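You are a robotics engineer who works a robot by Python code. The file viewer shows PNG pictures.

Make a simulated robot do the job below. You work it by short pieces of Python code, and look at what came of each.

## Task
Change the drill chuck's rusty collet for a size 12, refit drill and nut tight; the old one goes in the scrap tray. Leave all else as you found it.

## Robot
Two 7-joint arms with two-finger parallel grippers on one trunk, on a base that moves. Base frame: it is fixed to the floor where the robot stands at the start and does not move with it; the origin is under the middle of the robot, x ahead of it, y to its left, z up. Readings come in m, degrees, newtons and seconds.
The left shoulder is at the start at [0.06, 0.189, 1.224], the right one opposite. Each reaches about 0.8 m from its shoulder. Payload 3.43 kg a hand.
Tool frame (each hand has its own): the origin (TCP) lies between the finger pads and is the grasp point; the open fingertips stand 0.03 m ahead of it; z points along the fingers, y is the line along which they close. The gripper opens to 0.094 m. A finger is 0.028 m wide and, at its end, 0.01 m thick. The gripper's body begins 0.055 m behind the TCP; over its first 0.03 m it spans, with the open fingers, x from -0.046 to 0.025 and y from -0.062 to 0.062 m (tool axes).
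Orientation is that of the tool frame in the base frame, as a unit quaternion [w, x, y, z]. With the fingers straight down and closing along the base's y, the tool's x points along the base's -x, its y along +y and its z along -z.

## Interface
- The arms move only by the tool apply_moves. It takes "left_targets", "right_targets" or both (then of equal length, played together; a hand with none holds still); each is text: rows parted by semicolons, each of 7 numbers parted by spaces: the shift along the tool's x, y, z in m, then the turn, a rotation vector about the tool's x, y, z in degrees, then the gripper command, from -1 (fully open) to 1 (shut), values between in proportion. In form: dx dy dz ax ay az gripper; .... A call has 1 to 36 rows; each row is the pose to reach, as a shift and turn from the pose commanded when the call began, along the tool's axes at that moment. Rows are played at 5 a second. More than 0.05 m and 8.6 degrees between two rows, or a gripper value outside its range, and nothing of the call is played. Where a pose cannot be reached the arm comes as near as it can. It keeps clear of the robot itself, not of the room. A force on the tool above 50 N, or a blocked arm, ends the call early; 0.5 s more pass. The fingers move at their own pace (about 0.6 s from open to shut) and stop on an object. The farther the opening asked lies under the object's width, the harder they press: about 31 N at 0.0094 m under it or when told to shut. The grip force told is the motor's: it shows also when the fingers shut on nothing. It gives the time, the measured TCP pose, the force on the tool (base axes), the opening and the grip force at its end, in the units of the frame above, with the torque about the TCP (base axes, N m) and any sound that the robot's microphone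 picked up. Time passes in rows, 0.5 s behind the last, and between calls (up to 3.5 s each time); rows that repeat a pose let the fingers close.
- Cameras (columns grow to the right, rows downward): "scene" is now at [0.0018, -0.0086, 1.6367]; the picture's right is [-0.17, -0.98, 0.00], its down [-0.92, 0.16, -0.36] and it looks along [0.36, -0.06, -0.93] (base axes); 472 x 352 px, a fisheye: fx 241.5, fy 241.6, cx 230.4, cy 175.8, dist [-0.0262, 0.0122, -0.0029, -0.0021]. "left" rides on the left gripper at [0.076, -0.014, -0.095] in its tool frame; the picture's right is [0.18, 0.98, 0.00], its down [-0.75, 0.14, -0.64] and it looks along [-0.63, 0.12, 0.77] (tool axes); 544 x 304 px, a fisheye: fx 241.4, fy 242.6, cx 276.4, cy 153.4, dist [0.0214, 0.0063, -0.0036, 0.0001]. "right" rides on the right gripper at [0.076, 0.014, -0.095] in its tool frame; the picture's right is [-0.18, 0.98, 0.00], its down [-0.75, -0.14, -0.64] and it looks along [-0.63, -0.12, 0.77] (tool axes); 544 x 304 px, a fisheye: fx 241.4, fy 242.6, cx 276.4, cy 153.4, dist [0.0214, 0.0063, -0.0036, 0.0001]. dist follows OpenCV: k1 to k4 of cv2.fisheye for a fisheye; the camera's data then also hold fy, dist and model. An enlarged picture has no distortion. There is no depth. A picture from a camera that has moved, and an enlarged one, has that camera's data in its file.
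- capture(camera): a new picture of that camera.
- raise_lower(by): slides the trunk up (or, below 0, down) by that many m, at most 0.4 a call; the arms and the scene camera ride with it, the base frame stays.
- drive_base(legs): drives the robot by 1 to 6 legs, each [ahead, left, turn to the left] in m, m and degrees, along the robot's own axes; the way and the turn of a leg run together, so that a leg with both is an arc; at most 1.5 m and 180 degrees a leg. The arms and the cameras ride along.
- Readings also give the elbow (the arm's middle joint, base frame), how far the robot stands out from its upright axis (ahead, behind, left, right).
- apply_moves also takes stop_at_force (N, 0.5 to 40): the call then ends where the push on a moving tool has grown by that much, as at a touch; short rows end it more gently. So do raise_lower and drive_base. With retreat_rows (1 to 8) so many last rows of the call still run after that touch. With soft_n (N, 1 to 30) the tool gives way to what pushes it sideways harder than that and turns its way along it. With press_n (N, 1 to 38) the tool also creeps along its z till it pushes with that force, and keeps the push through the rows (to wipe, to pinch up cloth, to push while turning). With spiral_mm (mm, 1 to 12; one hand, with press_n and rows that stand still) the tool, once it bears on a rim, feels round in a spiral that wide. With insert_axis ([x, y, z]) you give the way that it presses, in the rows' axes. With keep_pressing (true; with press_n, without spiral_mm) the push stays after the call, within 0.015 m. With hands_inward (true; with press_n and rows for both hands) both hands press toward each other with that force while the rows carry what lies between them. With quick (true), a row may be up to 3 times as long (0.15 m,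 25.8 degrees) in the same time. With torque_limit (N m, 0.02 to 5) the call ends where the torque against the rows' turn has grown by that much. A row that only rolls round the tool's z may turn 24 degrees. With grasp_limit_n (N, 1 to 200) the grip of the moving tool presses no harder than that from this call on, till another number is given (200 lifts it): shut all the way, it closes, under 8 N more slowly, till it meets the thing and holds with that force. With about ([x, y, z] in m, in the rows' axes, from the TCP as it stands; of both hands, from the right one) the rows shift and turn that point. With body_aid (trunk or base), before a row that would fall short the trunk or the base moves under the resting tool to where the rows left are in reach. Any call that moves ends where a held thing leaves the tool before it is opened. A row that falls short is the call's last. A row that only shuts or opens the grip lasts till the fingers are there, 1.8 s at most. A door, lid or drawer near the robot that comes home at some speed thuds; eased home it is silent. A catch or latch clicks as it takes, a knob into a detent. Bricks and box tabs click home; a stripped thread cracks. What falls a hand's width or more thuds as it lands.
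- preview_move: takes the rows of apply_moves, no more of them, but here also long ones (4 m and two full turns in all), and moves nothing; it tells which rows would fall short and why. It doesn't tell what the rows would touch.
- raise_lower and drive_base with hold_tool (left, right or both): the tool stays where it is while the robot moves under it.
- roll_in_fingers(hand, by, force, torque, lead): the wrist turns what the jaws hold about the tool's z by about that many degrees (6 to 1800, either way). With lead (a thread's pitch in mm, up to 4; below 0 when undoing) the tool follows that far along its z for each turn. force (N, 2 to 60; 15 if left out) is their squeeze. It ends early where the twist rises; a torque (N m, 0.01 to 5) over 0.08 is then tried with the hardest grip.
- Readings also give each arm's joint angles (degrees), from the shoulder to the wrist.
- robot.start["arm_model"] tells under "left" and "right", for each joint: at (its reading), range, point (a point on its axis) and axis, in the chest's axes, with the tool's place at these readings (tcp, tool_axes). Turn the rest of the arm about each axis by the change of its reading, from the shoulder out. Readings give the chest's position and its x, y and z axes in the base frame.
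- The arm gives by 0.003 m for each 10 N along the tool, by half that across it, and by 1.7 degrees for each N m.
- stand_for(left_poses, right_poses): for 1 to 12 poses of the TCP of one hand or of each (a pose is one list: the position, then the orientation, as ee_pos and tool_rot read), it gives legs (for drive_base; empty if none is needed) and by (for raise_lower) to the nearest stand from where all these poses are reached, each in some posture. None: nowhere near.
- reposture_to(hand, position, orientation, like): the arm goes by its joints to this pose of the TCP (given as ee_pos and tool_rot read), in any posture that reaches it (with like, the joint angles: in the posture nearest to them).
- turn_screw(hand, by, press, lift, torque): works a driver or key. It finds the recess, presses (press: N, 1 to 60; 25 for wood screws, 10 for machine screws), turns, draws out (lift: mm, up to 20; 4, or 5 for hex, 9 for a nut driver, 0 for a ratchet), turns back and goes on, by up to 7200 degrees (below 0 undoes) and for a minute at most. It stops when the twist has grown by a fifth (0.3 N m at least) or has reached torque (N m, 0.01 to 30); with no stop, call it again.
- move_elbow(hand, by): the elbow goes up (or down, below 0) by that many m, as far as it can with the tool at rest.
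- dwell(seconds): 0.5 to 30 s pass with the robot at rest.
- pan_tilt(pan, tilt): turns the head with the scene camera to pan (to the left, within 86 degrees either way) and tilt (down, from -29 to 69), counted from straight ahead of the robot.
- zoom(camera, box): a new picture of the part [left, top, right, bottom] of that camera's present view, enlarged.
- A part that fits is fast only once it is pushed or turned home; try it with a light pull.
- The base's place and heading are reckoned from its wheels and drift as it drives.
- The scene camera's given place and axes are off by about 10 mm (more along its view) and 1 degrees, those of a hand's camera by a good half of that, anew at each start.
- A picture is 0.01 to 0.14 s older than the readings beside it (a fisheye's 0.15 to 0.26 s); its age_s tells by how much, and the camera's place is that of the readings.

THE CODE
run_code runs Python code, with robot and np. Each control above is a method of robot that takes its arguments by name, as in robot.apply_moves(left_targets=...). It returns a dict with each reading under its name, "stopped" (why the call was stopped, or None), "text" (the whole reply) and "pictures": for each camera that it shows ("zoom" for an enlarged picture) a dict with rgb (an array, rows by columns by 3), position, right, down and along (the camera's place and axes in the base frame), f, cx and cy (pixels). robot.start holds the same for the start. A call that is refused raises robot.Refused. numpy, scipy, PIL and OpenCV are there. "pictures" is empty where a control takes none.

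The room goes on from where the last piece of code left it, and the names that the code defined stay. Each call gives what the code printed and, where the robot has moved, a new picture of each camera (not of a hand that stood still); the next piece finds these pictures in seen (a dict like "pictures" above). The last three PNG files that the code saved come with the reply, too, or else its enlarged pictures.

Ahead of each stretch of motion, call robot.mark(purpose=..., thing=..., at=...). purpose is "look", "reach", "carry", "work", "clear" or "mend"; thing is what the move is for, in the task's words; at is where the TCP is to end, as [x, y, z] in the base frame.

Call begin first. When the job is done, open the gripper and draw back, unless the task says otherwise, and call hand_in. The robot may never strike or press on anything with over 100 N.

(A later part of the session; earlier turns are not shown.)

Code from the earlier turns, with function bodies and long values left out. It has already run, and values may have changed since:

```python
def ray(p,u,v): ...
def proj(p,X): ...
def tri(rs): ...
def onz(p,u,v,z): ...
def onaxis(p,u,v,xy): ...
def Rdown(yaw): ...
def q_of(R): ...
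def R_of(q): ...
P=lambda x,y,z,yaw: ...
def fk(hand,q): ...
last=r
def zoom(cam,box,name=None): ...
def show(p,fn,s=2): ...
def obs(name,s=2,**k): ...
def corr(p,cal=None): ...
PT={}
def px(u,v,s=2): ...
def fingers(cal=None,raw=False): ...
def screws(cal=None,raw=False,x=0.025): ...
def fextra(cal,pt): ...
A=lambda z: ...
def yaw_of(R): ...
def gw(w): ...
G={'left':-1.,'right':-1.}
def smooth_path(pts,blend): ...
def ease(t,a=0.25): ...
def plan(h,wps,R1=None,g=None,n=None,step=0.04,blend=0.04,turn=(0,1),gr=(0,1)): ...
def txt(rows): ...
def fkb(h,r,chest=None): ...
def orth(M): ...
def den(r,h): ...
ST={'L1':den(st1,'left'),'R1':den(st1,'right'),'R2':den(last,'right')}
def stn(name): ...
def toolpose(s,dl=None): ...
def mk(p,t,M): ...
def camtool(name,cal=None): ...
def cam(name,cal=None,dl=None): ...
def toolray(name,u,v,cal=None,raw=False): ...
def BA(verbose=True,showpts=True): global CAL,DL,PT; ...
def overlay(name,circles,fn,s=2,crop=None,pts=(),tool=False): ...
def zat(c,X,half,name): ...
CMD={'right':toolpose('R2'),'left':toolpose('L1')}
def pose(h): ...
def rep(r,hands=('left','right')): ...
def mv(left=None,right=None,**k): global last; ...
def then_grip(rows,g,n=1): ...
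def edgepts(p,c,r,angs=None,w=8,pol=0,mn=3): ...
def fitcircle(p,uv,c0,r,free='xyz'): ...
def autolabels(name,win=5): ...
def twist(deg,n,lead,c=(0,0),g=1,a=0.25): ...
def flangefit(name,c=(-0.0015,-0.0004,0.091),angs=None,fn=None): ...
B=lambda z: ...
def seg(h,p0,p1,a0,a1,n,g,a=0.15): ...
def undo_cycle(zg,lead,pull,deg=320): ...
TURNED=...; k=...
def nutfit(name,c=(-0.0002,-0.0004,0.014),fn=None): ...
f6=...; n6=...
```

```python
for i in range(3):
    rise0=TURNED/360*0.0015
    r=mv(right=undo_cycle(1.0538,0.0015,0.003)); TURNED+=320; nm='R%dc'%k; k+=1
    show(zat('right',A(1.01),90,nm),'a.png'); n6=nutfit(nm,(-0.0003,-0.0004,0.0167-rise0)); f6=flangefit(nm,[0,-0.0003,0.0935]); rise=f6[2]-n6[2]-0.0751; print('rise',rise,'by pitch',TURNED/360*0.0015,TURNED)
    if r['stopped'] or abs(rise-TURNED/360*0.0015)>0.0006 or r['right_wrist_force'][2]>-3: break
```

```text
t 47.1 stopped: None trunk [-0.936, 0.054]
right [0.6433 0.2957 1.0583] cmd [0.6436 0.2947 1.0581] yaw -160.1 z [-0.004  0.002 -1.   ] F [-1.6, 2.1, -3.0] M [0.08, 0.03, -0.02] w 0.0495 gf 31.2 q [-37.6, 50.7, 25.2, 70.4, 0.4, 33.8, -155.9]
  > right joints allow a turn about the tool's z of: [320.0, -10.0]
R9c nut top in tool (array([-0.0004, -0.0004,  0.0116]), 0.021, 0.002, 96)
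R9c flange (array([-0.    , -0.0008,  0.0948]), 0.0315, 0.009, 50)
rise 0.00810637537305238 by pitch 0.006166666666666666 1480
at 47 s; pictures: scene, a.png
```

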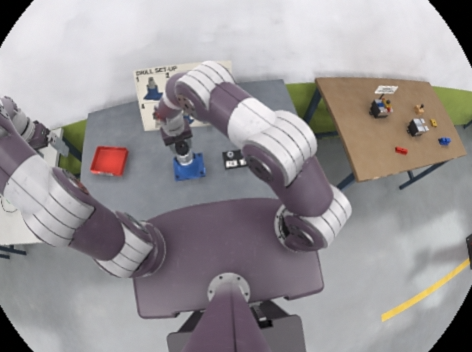

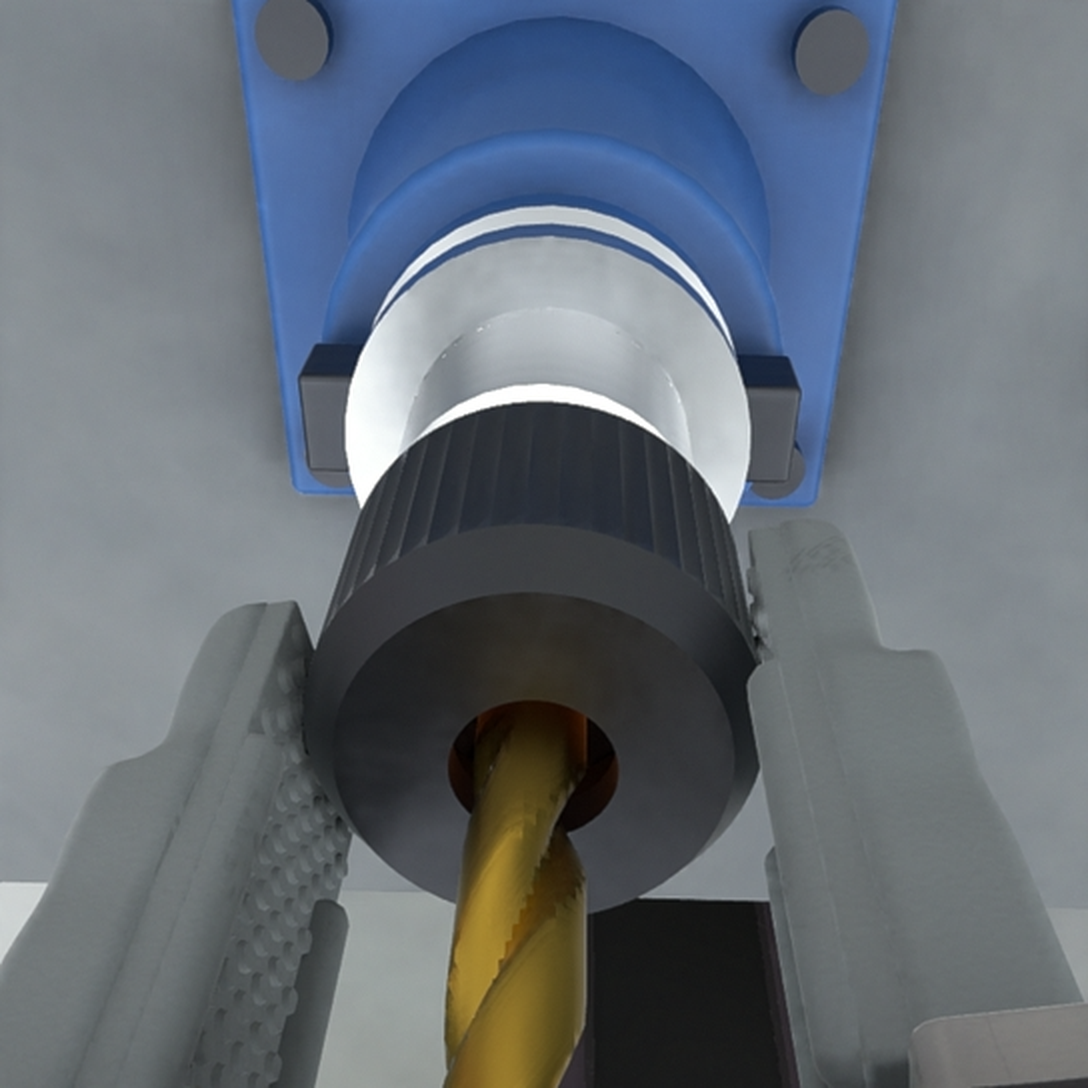

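```python
NUTP=np.array([0.555,0.145])
robot.mark(purpose='carry',thing='nut',at=[0.555,0.145,0.899])
r=mv(right=plan('right',[B(1.073)],n=3),stop_at_force=8)
if not r['stopped']:
    rows=plan('right',[B(1.195),np.r_[NUTP+[0.01,0.03],1.17],np.r_[NUTP,0.908]],Rdown(180),blend=[0.03,0.09],turn=(0.25,0.9),n=22)
    pv=robot.preview_move(right_targets=txt(rows))['text']; print(pv)
    if 'every row' in pv:
        r=mv(right=rows)
        show(zat('right',np.r_[NUTP,0.88],90,'R10c'),'a.png'); nutfit('R10c',n6)
```

```text
t 48.3 stopped: None trunk [-0.936, 0.054]
right [0.644  0.2959 1.0744] cmd [0.6436 0.2947 1.073 ] yaw -160.2 z [-0.003 -0.001 -1.   ] F [-0.3, -0.2, -1.4] M [0.02, 0.04, -0.02] w 0.0495 gf 31.0 q [-37.6, 48.7, 24.8, 71.4, 0.1, 35.3, -155.5]
  > right joints allow a turn about the tool's z of: [320.0, -10.0]
every row is in reach
t 53.0 stopped: None trunk [-0.936, 0.054]
right [0.5528 0.1458 0.9104] cmd [0.555 0.145 0.908] yaw -179.9 z [-0.005 -0.004 -1.   ] F [-1.8, 0.1, -2.7] M [0.06, 0.0, -0.01] w 0.0495 gf 30.9 q [-29.1, 50.4, 56.0, 73.5, -2.9, 0.6, -141.4]
  > right joints allow a turn about the tool's z of: [360.0, -190.0]
R10c nut top in tool (array([-0.0004, -0.0004,  0.0117]), 0.021, 0.007, 97)
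at 53 s; pictures: scene, right, a.png
```

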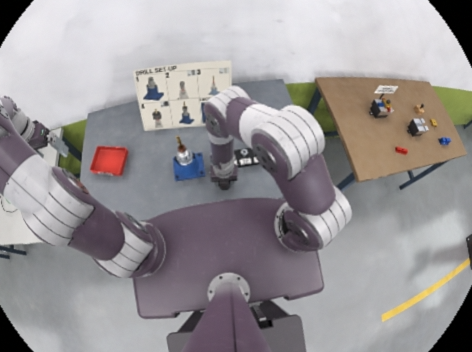

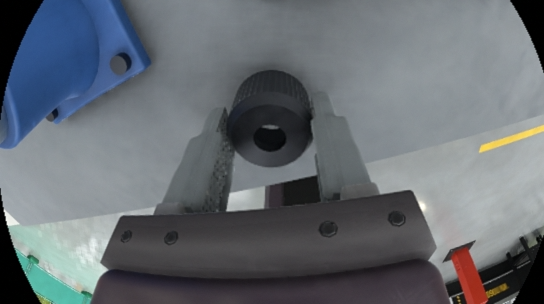

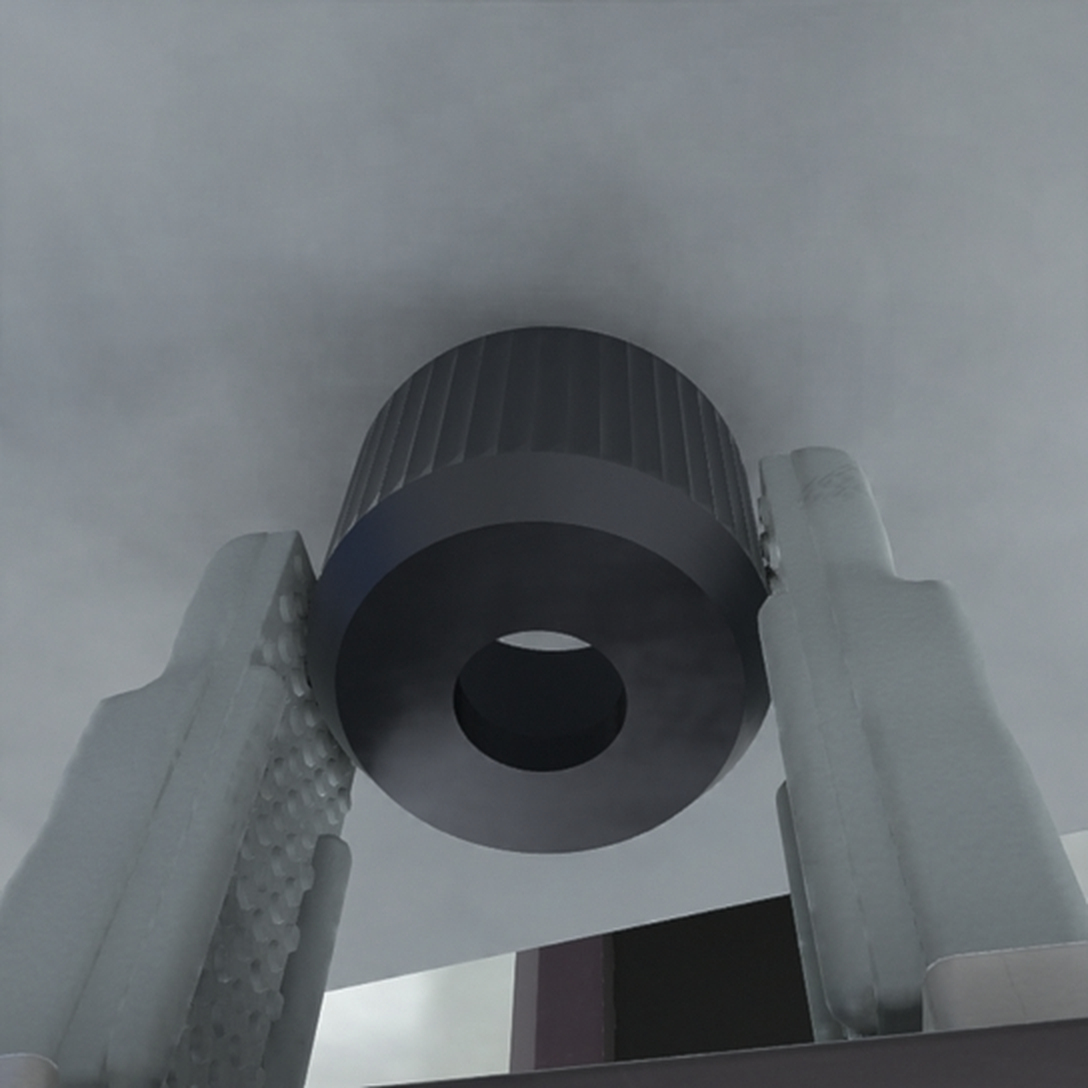

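```python
r=mv(right=plan('right',[np.r_[NUTP,0.895]],n=5),stop_at_force=3)
show(zat('scene',A(1.04),28,'S11c'),'a.png')
ST['L11']=den(last,'left'); show(zoom('left',[45,28,125,108],'L11c'),'b.png')
zat('right',np.r_[NUTP,0.88],90,'R11c'); nutfit('R11c',n6)
```

```text
t 54.7 stopped: stopped in row 5 (right hand): the force on the tool changed by as much as was asked; the commanded pose now lies on the row's line, as far along as the tool got trunk [-0.934, 0.056]
right [0.5541 0.1462 0.8984] cmd [0.5541 0.1462 0.8984] yaw -180.0 z [-0.005 -0.003 -1.   ] F [0.9, 0.0, -0.7] M [0.02, -0.03, -0.01] w 0.0495 gf 31.0 q [-29.1, 52.7, 56.5, 70.6, -3.8, 0.6, -140.5]
  > right joints allow a turn about the tool's z of: [360.0, -190.0]
  > stopped in row 5 (right hand): the force on the tool changed by as much as was asked; the commanded pose now lies on the row's line, as far along as the tool got
R11c nut top in tool (array([-0.0005, -0.0004,  0.0117]), 0.021, 0.003, 96)
at 55 s; pictures: scene, right, a.png, b.png
```

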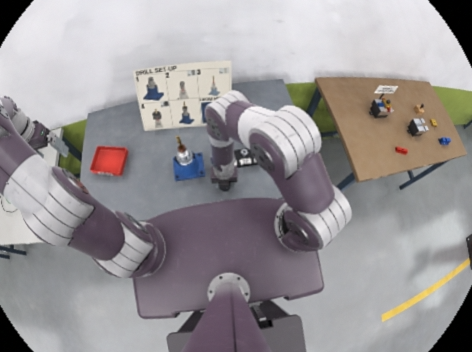

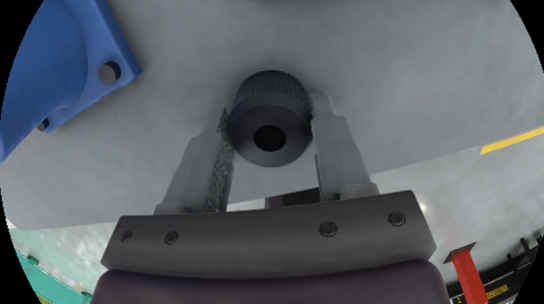

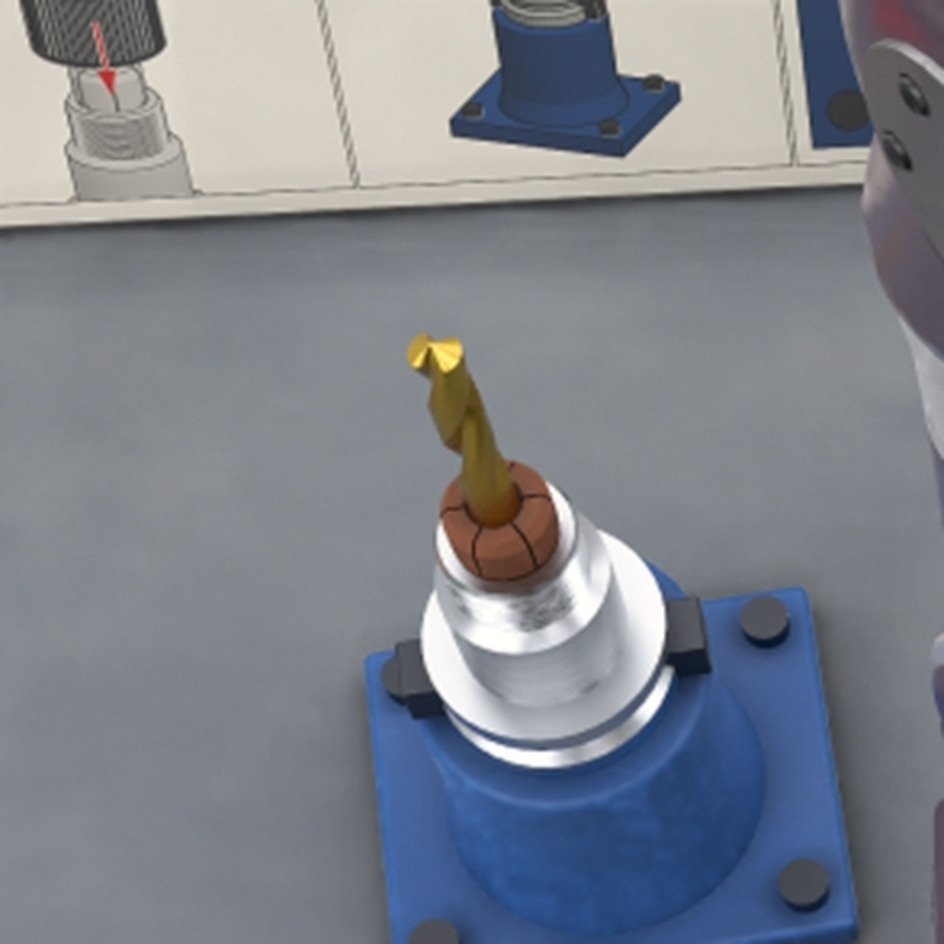

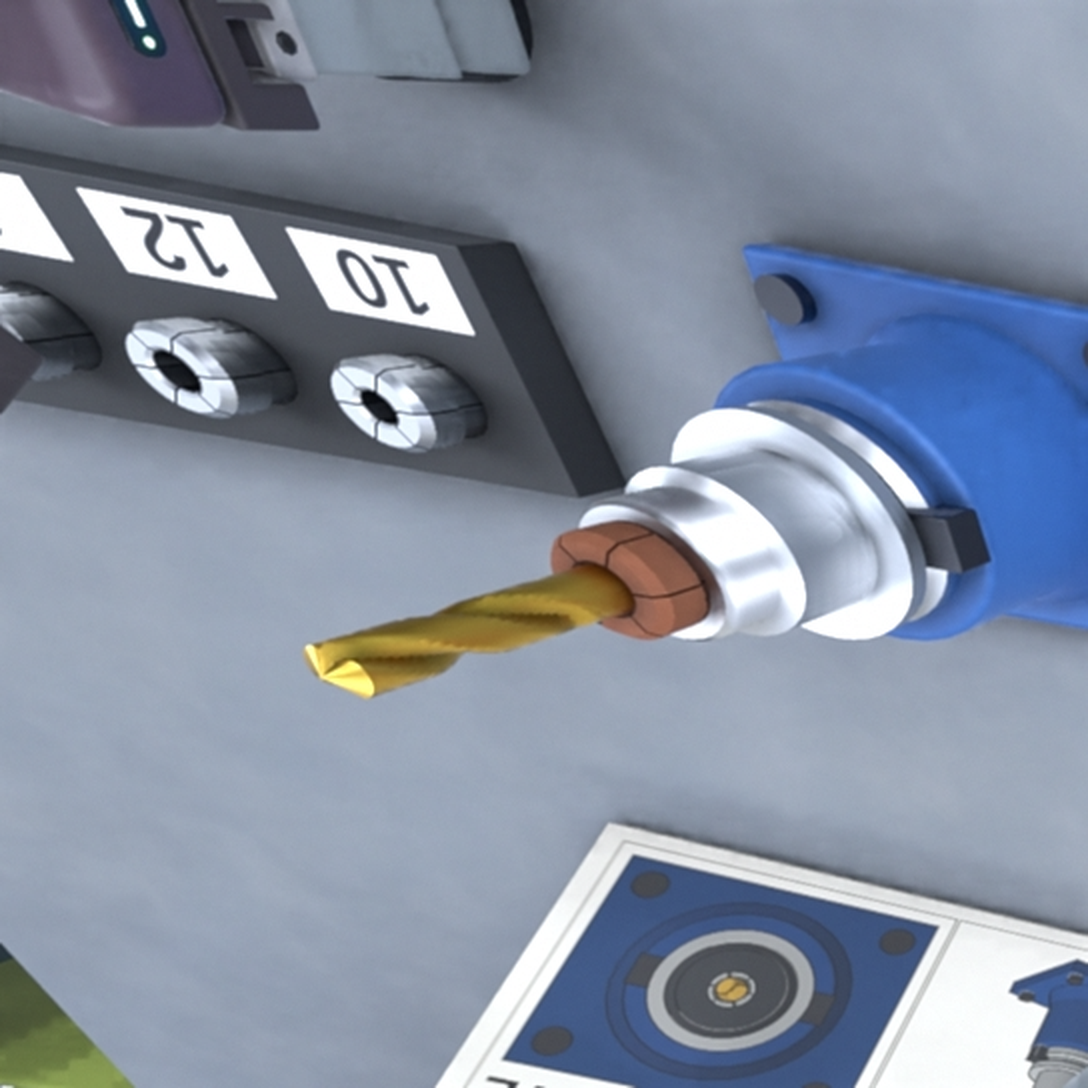

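```python
CMD['right']=(np.r_[NUTP,0.898],Rdown(180))
robot.mark(purpose='reach',thing='drill',at=list(B(1.085)))
go=gw(0.066); G['right']=go
rows=np.vstack([np.r_[np.zeros(6),go],plan('right',[np.r_[NUTP,1.17],B(1.17),B(1.085)],Rdown(180),g=gw(0.04),gr=(0.3,0.9),blend=[0.12,0.04],n=20)])
rows=np.vstack([rows,rows[-1]])
print(robot.preview_move(right_targets=txt(rows))['text'])
r=mv(right=rows)
zat('right',A(1.04),85,'R12c'); f12=flangefit('R12c',[0,-0.0003,0.121],np.r_[-70:71:3])
overlay('R12c',[(A(1.035),0.012),(A(1.033),0.014),(A(1.019),0.016),(A(0.9639),0.0315)],'a.png')
show(zat('scene',np.r_[NUTP,0.88],30,'S12n'),'b.png')
```

```text
every row is in reach
t 59.6 stopped: None trunk [-0.934, 0.056]
right [0.643  0.2958 1.0839] cmd [0.6436 0.2947 1.085 ] yaw -179.9 z [-0.002  0.001 -1.   ] F [0.5, 0.4, -0.6] M [0.02, 0.06, -0.01] w 0.0401 gf 0.1 q [-37.6, 44.2, 31.0, 67.5, 0.2, 37.4, -135.9]
  > right joints allow a turn about the tool's z of: [300.0, -30.0]
R12c flange (array([-0.0001, -0.0009,  0.1201]), 0.0315, 0.004, 47)
at 60 s; pictures: scene, right, a.png, b.png
```

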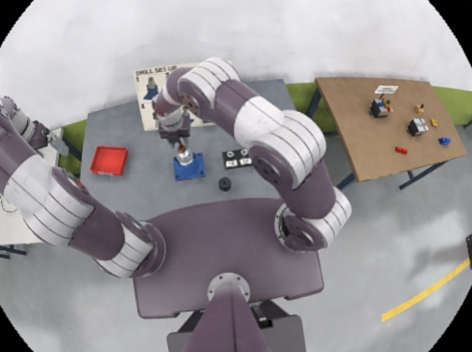

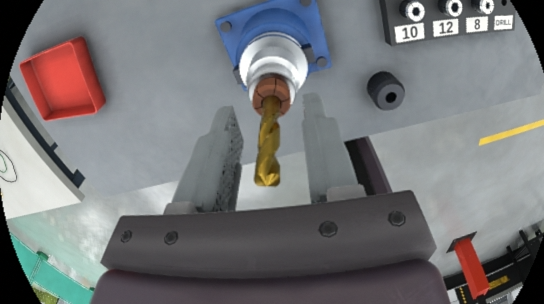

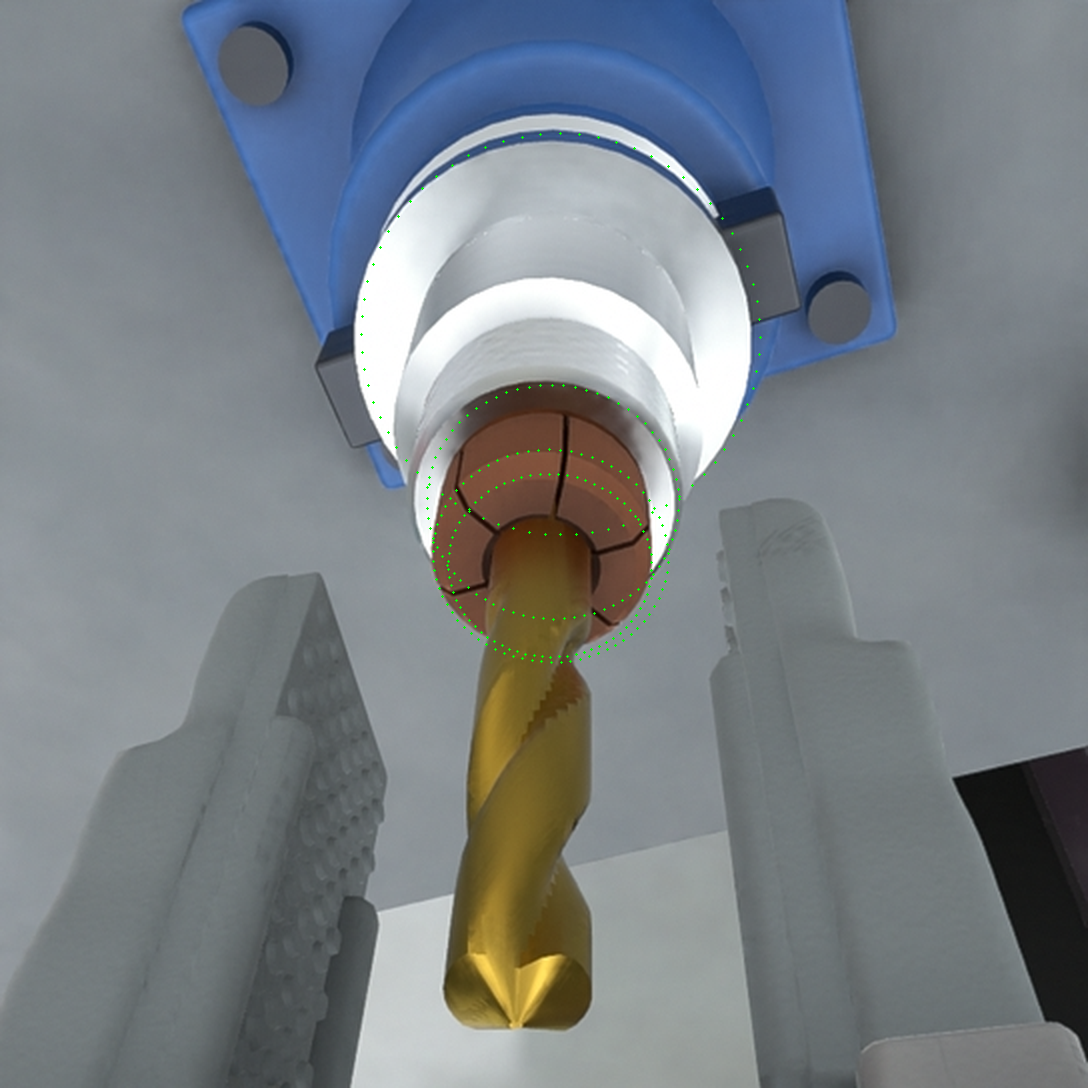

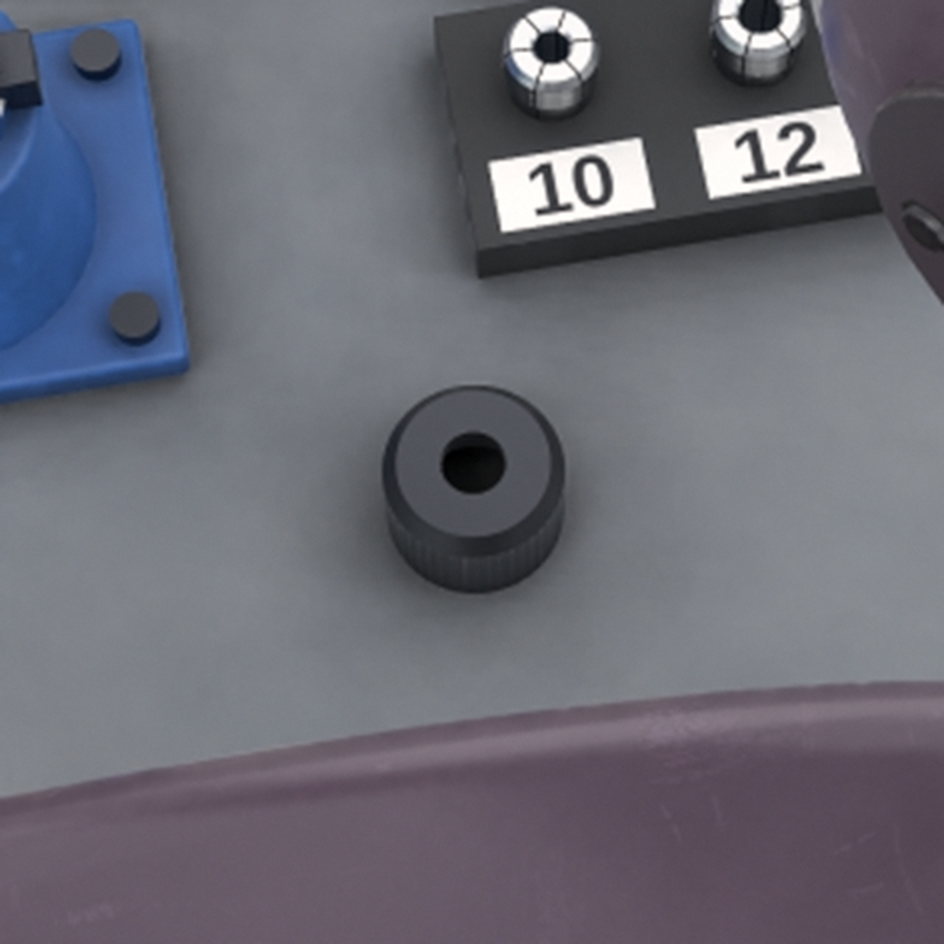

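```python
def colletfit(name,c,r=0.0115,angs=None,tool=True,free='xyr',ws=(6,3,2)):
    p=camtool(name) if tool else cam(name); c=np.array(c,float)
    for w in ws:
        uv=edgepts(p,c,r,np.arange(-120,121,4) if angs is None else angs,w=w,mn=2); f=fitcircle(p,uv,c,r,free); c,r=f[:2]
    print(name,f); return c,r
o,d=toolray('R12c',516,1026); print('tip',o+d*((-0.0003-o[0])/d[0]))
colletfit('R12c',[-0.0002,-0.0008,0.0488],0.0115,free='yzr')
colletfit('R12c',[-0.0002,-0.0008,0.0488],0.0073,free='yzr',angs=np.r_[-110:-40:4,40:110:4])
robot.mark(purpose='work',thing='drill',at=list(B(1.16)))
t,R=CMD['right']; d=R.T@np.array([0,0.0004,0])
r=mv(right=[np.r_[d,0,0,0,gw(0.022)],np.r_[d,0,0,0,1],np.r_[d,0,0,0,1]])
DRILL_GRIP=CMD['right']
show(zat('right',A(1.04),85,'R13c'),'a.png'); f13=flangefit('R13c',f12,np.r_[-70:71:3])
r=mv(right=plan('right',[CMD['right'][0]+[0,0,0.02]],n=4),stop_at_force=15)
if not r['stopped']:
    r=mv(right=plan('right',[CMD['right'][0]+[0,0,0.055]],n=4))
show(zat('right',A(1.09),85,'R14c'),'b.png')
show(zoom('left',[15,25,115,125],'L11d'),'c.png')
```

```text
tip [-0.0003 -0.0006 -0.0227]
R12c (array([-0.0002, -0.0009,  0.0502]), np.float64(0.011656241173374854), 0.066, 42)
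R12c (array([-0.0002, -0.0008,  0.0509]), np.float64(0.007071335545723035), 0.019, 35)
t 60.8 stopped: None trunk [-0.934, 0.056]
right [0.6432 0.2963 1.0845] cmd [0.6436 0.2951 1.085 ] yaw -180.0 z [-0.003 -0.002 -1.   ] F [0.3, -0.1, -0.4] M [-0.03, 0.0, 0.05] w 0.0115 gf 31.6 q [-37.7, 44.3, 30.9, 67.3, 0.1, 37.8, -135.7]
  > left_mean force: [0.05, 0.3, -0.35]
  > right_mean force: [-0.08, 0.0, 0.28]
  > right joints allow a turn about the tool's z of: [300.0, -30.0]
R13c flange (array([-0.0001, -0.0005,  0.1206]), 0.0315, 0.007, 47)
t 62.2 stopped: None trunk [-0.934, 0.056]
right [0.6433 0.2966 1.1041] cmd [0.6436 0.2951 1.105 ] yaw -179.9 z [-0.005 -0.003 -1.   ] F [-0.1, 0.2, -0.2] M [-0.04, 0.0, 0.04] w 0.0115 gf 30.6 q [-37.7, 41.9, 30.3, 68.5, 0.1, 39.7, -135.7]
  > right joints allow a turn about the tool's z of: [300.0, -30.0]
t 63.5 stopped: None trunk [-0.934, 0.056]
right [0.643  0.2954 1.1599] cmd [0.6436 0.2951 1.16  ] yaw -180.0 z [-0.004 -0.001 -1.   ] F [0.4, -0.8, -1.4] M [0.02, 0.02, 0.02] w 0.0115 gf 31.3 q [-37.6, 35.3, 28.3, 71.4, 0.2, 45.2, -135.8]
  > right joints allow a turn about the tool's z of: [300.0, -30.0]
at 64 s; pictures: scene, right, a.png, b.png, c.png
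```

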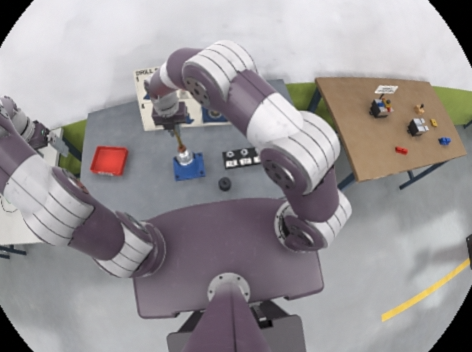

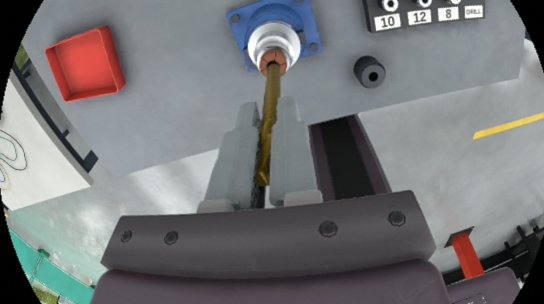

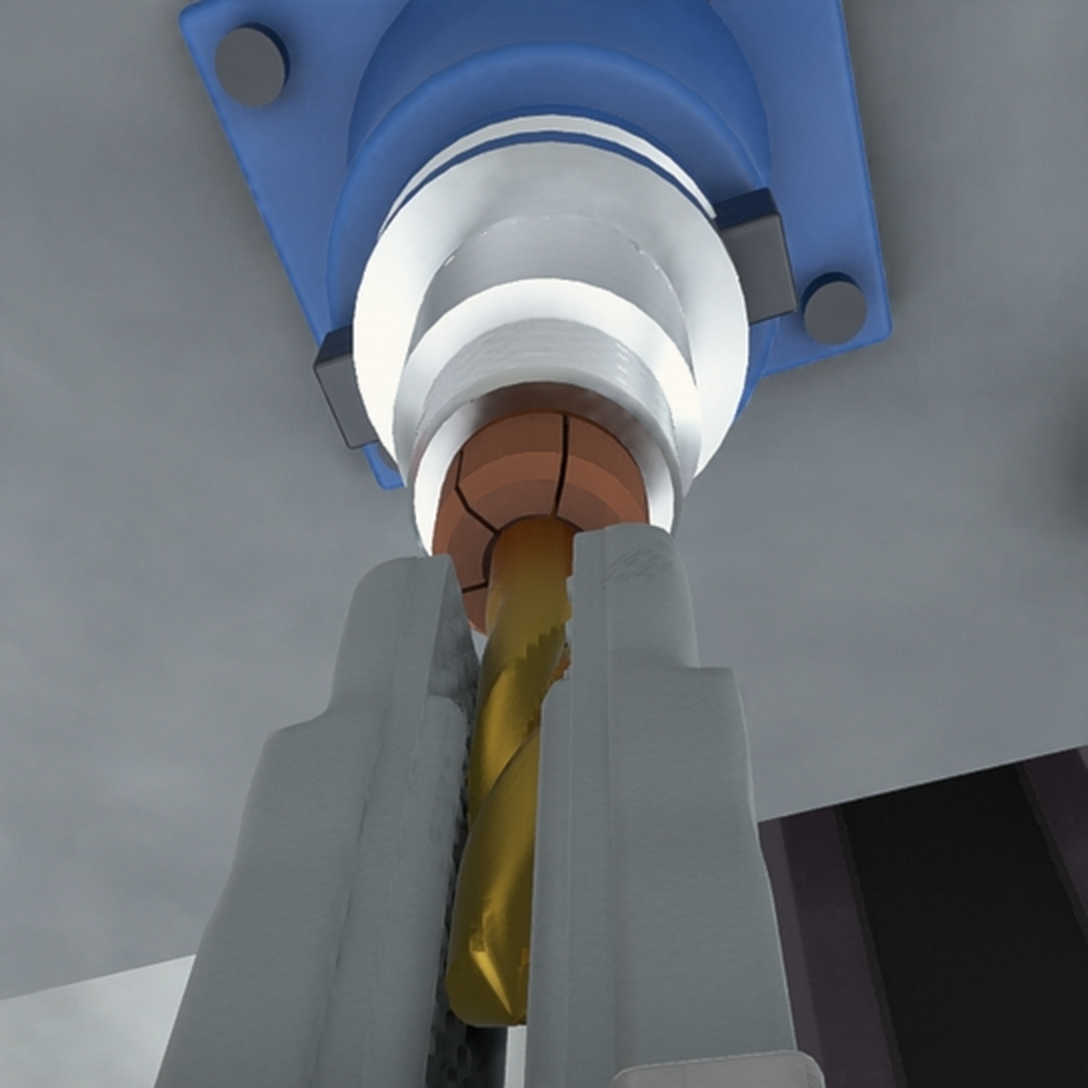

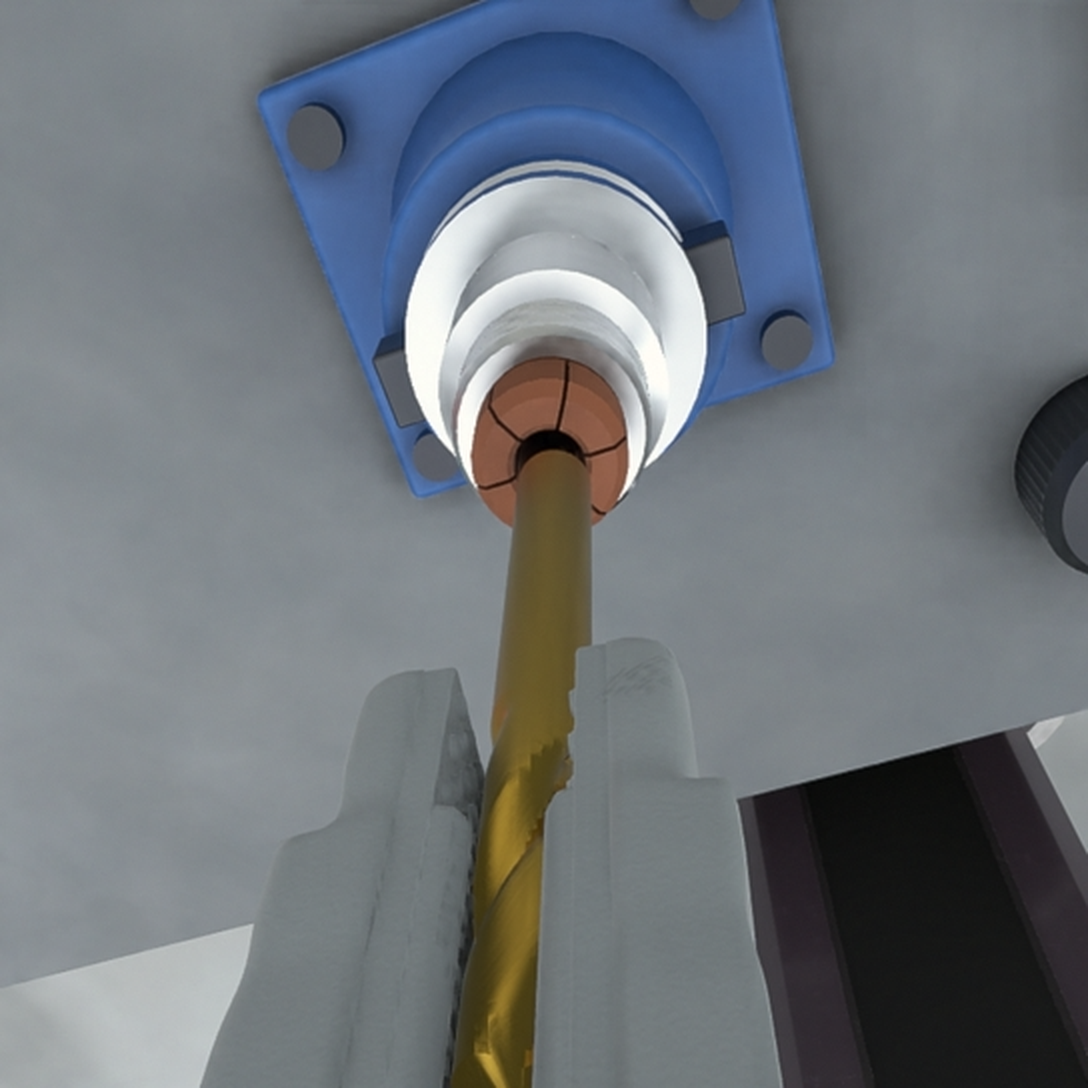

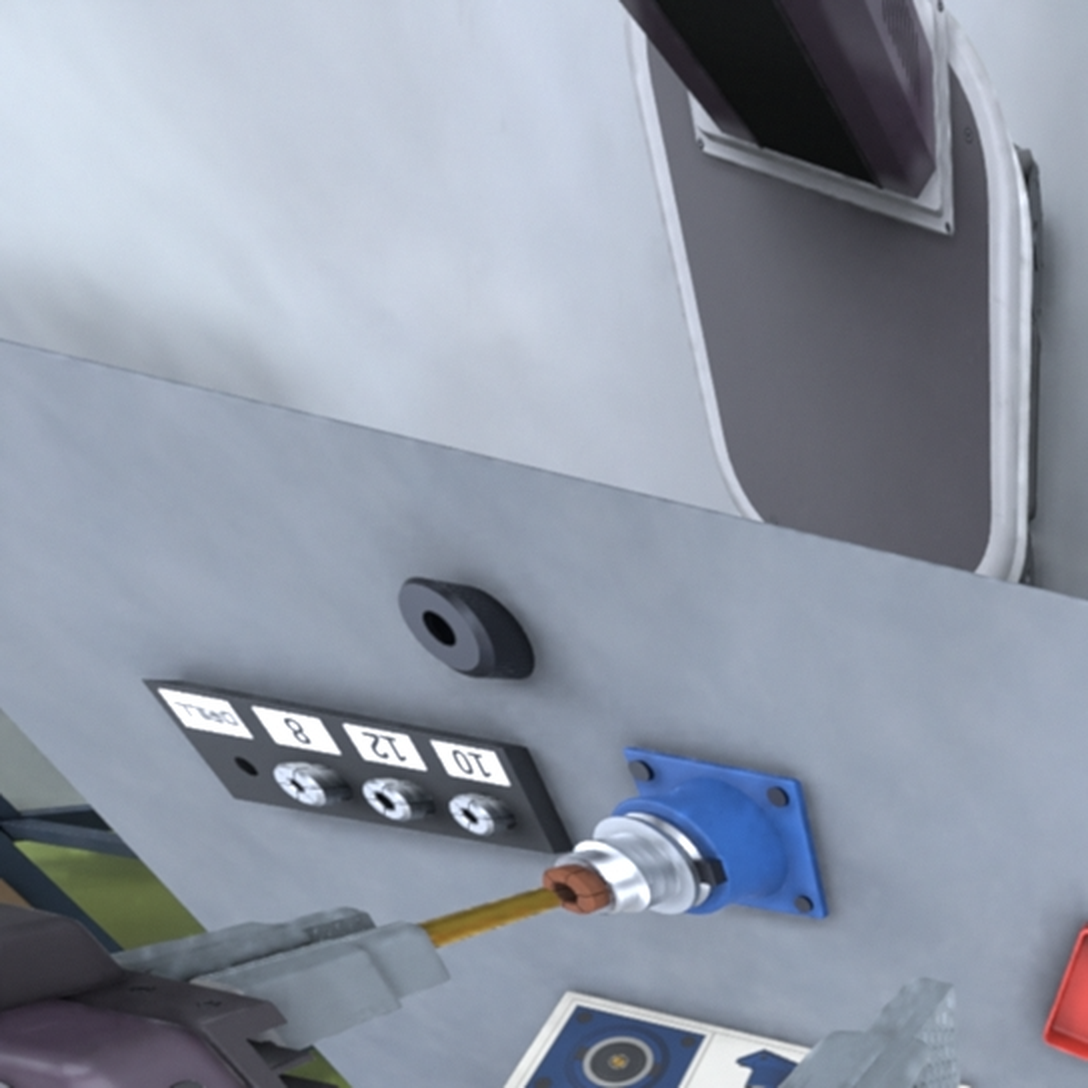

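```python
p=camtool('R14c'); o,d=toolray('R14c',553,450); print('drill end near edge',o+d*((0.005-o[0])/d[0]))
overlay('R14c',[([-0.0001,-0.0005,z],0.006) for z in (0.05,0.08,0.111)],'a.png',tool=True,crop=[400,320,700,720],s=4)
zat('scene',A(1.05),28,'S14c'); overlay('S14c',[(A(1.034),0.0117),(A(1.048),0.006)],'b.png',crop=[300,300,700,760],s=4)
autolabels('L11c'); obs('L11c',bNR=(779,299),a_tip=(322,678)); BA(showpts=False)
overlay('L11c',[(A(1.034),0.0117),(A(1.032),0.014),(A(1.019),0.018),(A(1.001),0.022),(A(0.9639),0.0315)],'c.png',s=6,crop=[520,390,940,680])
```

```text
drill end near edge [0.005  0.0004 0.1191]
L11c labels 9 of 9 shift [ 0.0269 -0.4038]
L1c 0.33; R1c 0.14; R1r 0.2; S1r 0.22; S1c 0.22; L1r 0.36; R2c 0.16; R2r 0.19; S2c 0.2; R3c 0.11; R3r 0.13; R5c 0.15; R5r 0.21; L11c 0.13; 
left [4.8 1.8 5.5] [-0.29 -0.14 -0.29]
right [ 3.8 -0.8  0.5] [ 0.27 -0.13 -0.93]
scene [-1.3 -1.8 -9.7] [ 0.15  0.04 -0.72]
L1 [0.5143 0.6465 1.3096] [0.9 0.1 0.4] [ 0.01  0.03 -0.  ]
L11 [0.513  0.646  1.3098] [-0.2 -0.9  0.1] [ 0.04 -0.    0.04]
R1 [0.51   0.2009 1.2904] [0.1 0.  0.7] [-0.07 -0.05  0.07]
R2 [0.6425 0.2947 1.1505] [0.2 1.3 0.2] [-0.13  0.04  0.  ]
R3 [0.6419 0.2956 1.0543] [-0.9  0.2 -0.5] [-0.05  0.   -0.09]
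R5 [0.6446 0.2957 1.0547] [-0.1 -0.7 -1.1] [-0.14 -0.09  0.  ]
at 64 s; pictures: a.png, b.png, c.png
```

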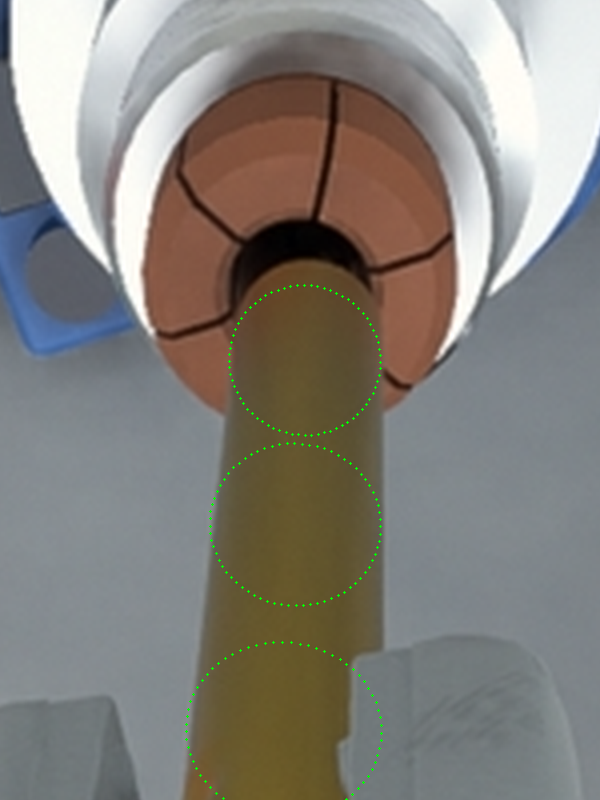

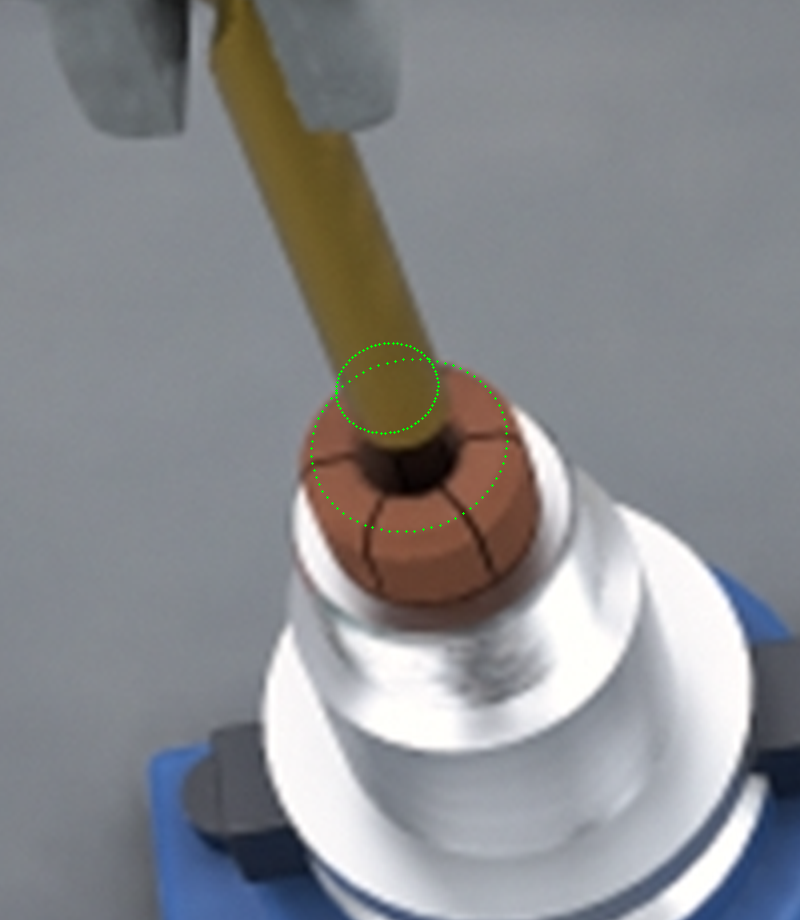

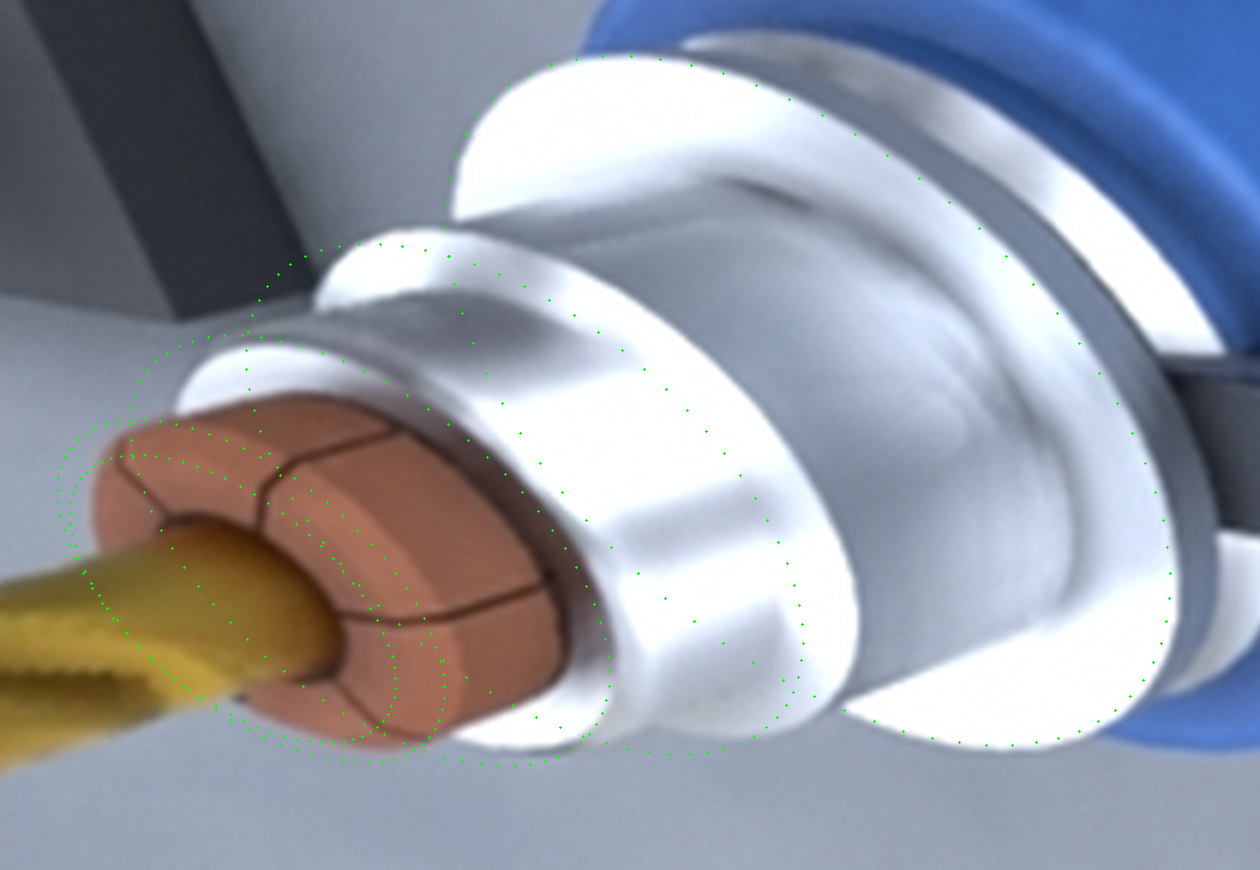

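```python
CMD['left']=(np.array([0.5135,0.646,1.3097]),toolpose('L11')[1])
WAIT=np.array([0.62,-0.18,1.16])
rr=plan('right',[CMD['right'][0]+[0,0,0.02],WAIT],Rdown(122),blend=0.02,n=18)
rl=plan('left',[A(1.15),A(1.0505)],Rdown(7),g=gw(0.046),blend=0.07,n=18,gr=(0.2,0.8))
hold=lambda x:np.vstack([x,x[-1]])
print(robot.preview_move(right_targets=txt(rr),left_targets=txt(rl))['text'])
robot.mark(purpose='reach',thing='rusty collet',at=list(A(1.0505)))
r=mv(left=hold(rl),right=hold(rr))
zat('left',A(1.0),85,'L15c'); f15=flangefit('L15c',[0,0,0.0866],np.r_[-90:91:3])
overlay('L15c',[(f15-[0,0,.068],0.0117),(f15-[0,0,.066],0.014),(f15-[0,0,.053],0.017),(f15,0.0315)],'a.png',tool=True)
zat('left',PT['c12'],68,'L15r'); overlay('L15r',[],'b.png',pts=[PT[n] for n in PT])
```

```text
every row is in reach
t 68.1 stopped: None trunk [-0.934, 0.056]
left [0.642  0.2968 1.051 ] cmd [0.6433 0.2953 1.0505] yaw 7.0 z [ 0.004 -0.004 -1.   ] F [0.2, 0.5, 0.1] M [0.01, -0.02, 0.0] w 0.0467 gf 0.0 q [-14.0, 44.5, 22.0, 97.9, 0.8, 15.4, 13.6]
right [ 0.6191 -0.1758  1.16  ] cmd [ 0.62 -0.18  1.16] yaw 122.0 z [-0.001  0.    -1.   ] F [-0.5, 0.4, -0.4] M [-0.01, 0.0, 0.01] w 0.0115 gf 31.5 q [32.1, 12.5, 39.9, 99.0, -0.2, 28.7, -147.2]
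  > left joints allow a turn about the tool's z of: [180.0, -150.0]
  > right joints allow a turn about the tool's z of: [320.0, -20.0]
L15c flange (array([-0.001 ,  0.0022,  0.0867]), 0.0315, 0.028, 60)
at 68 s; pictures: scene, right, left, a.png, b.png
```

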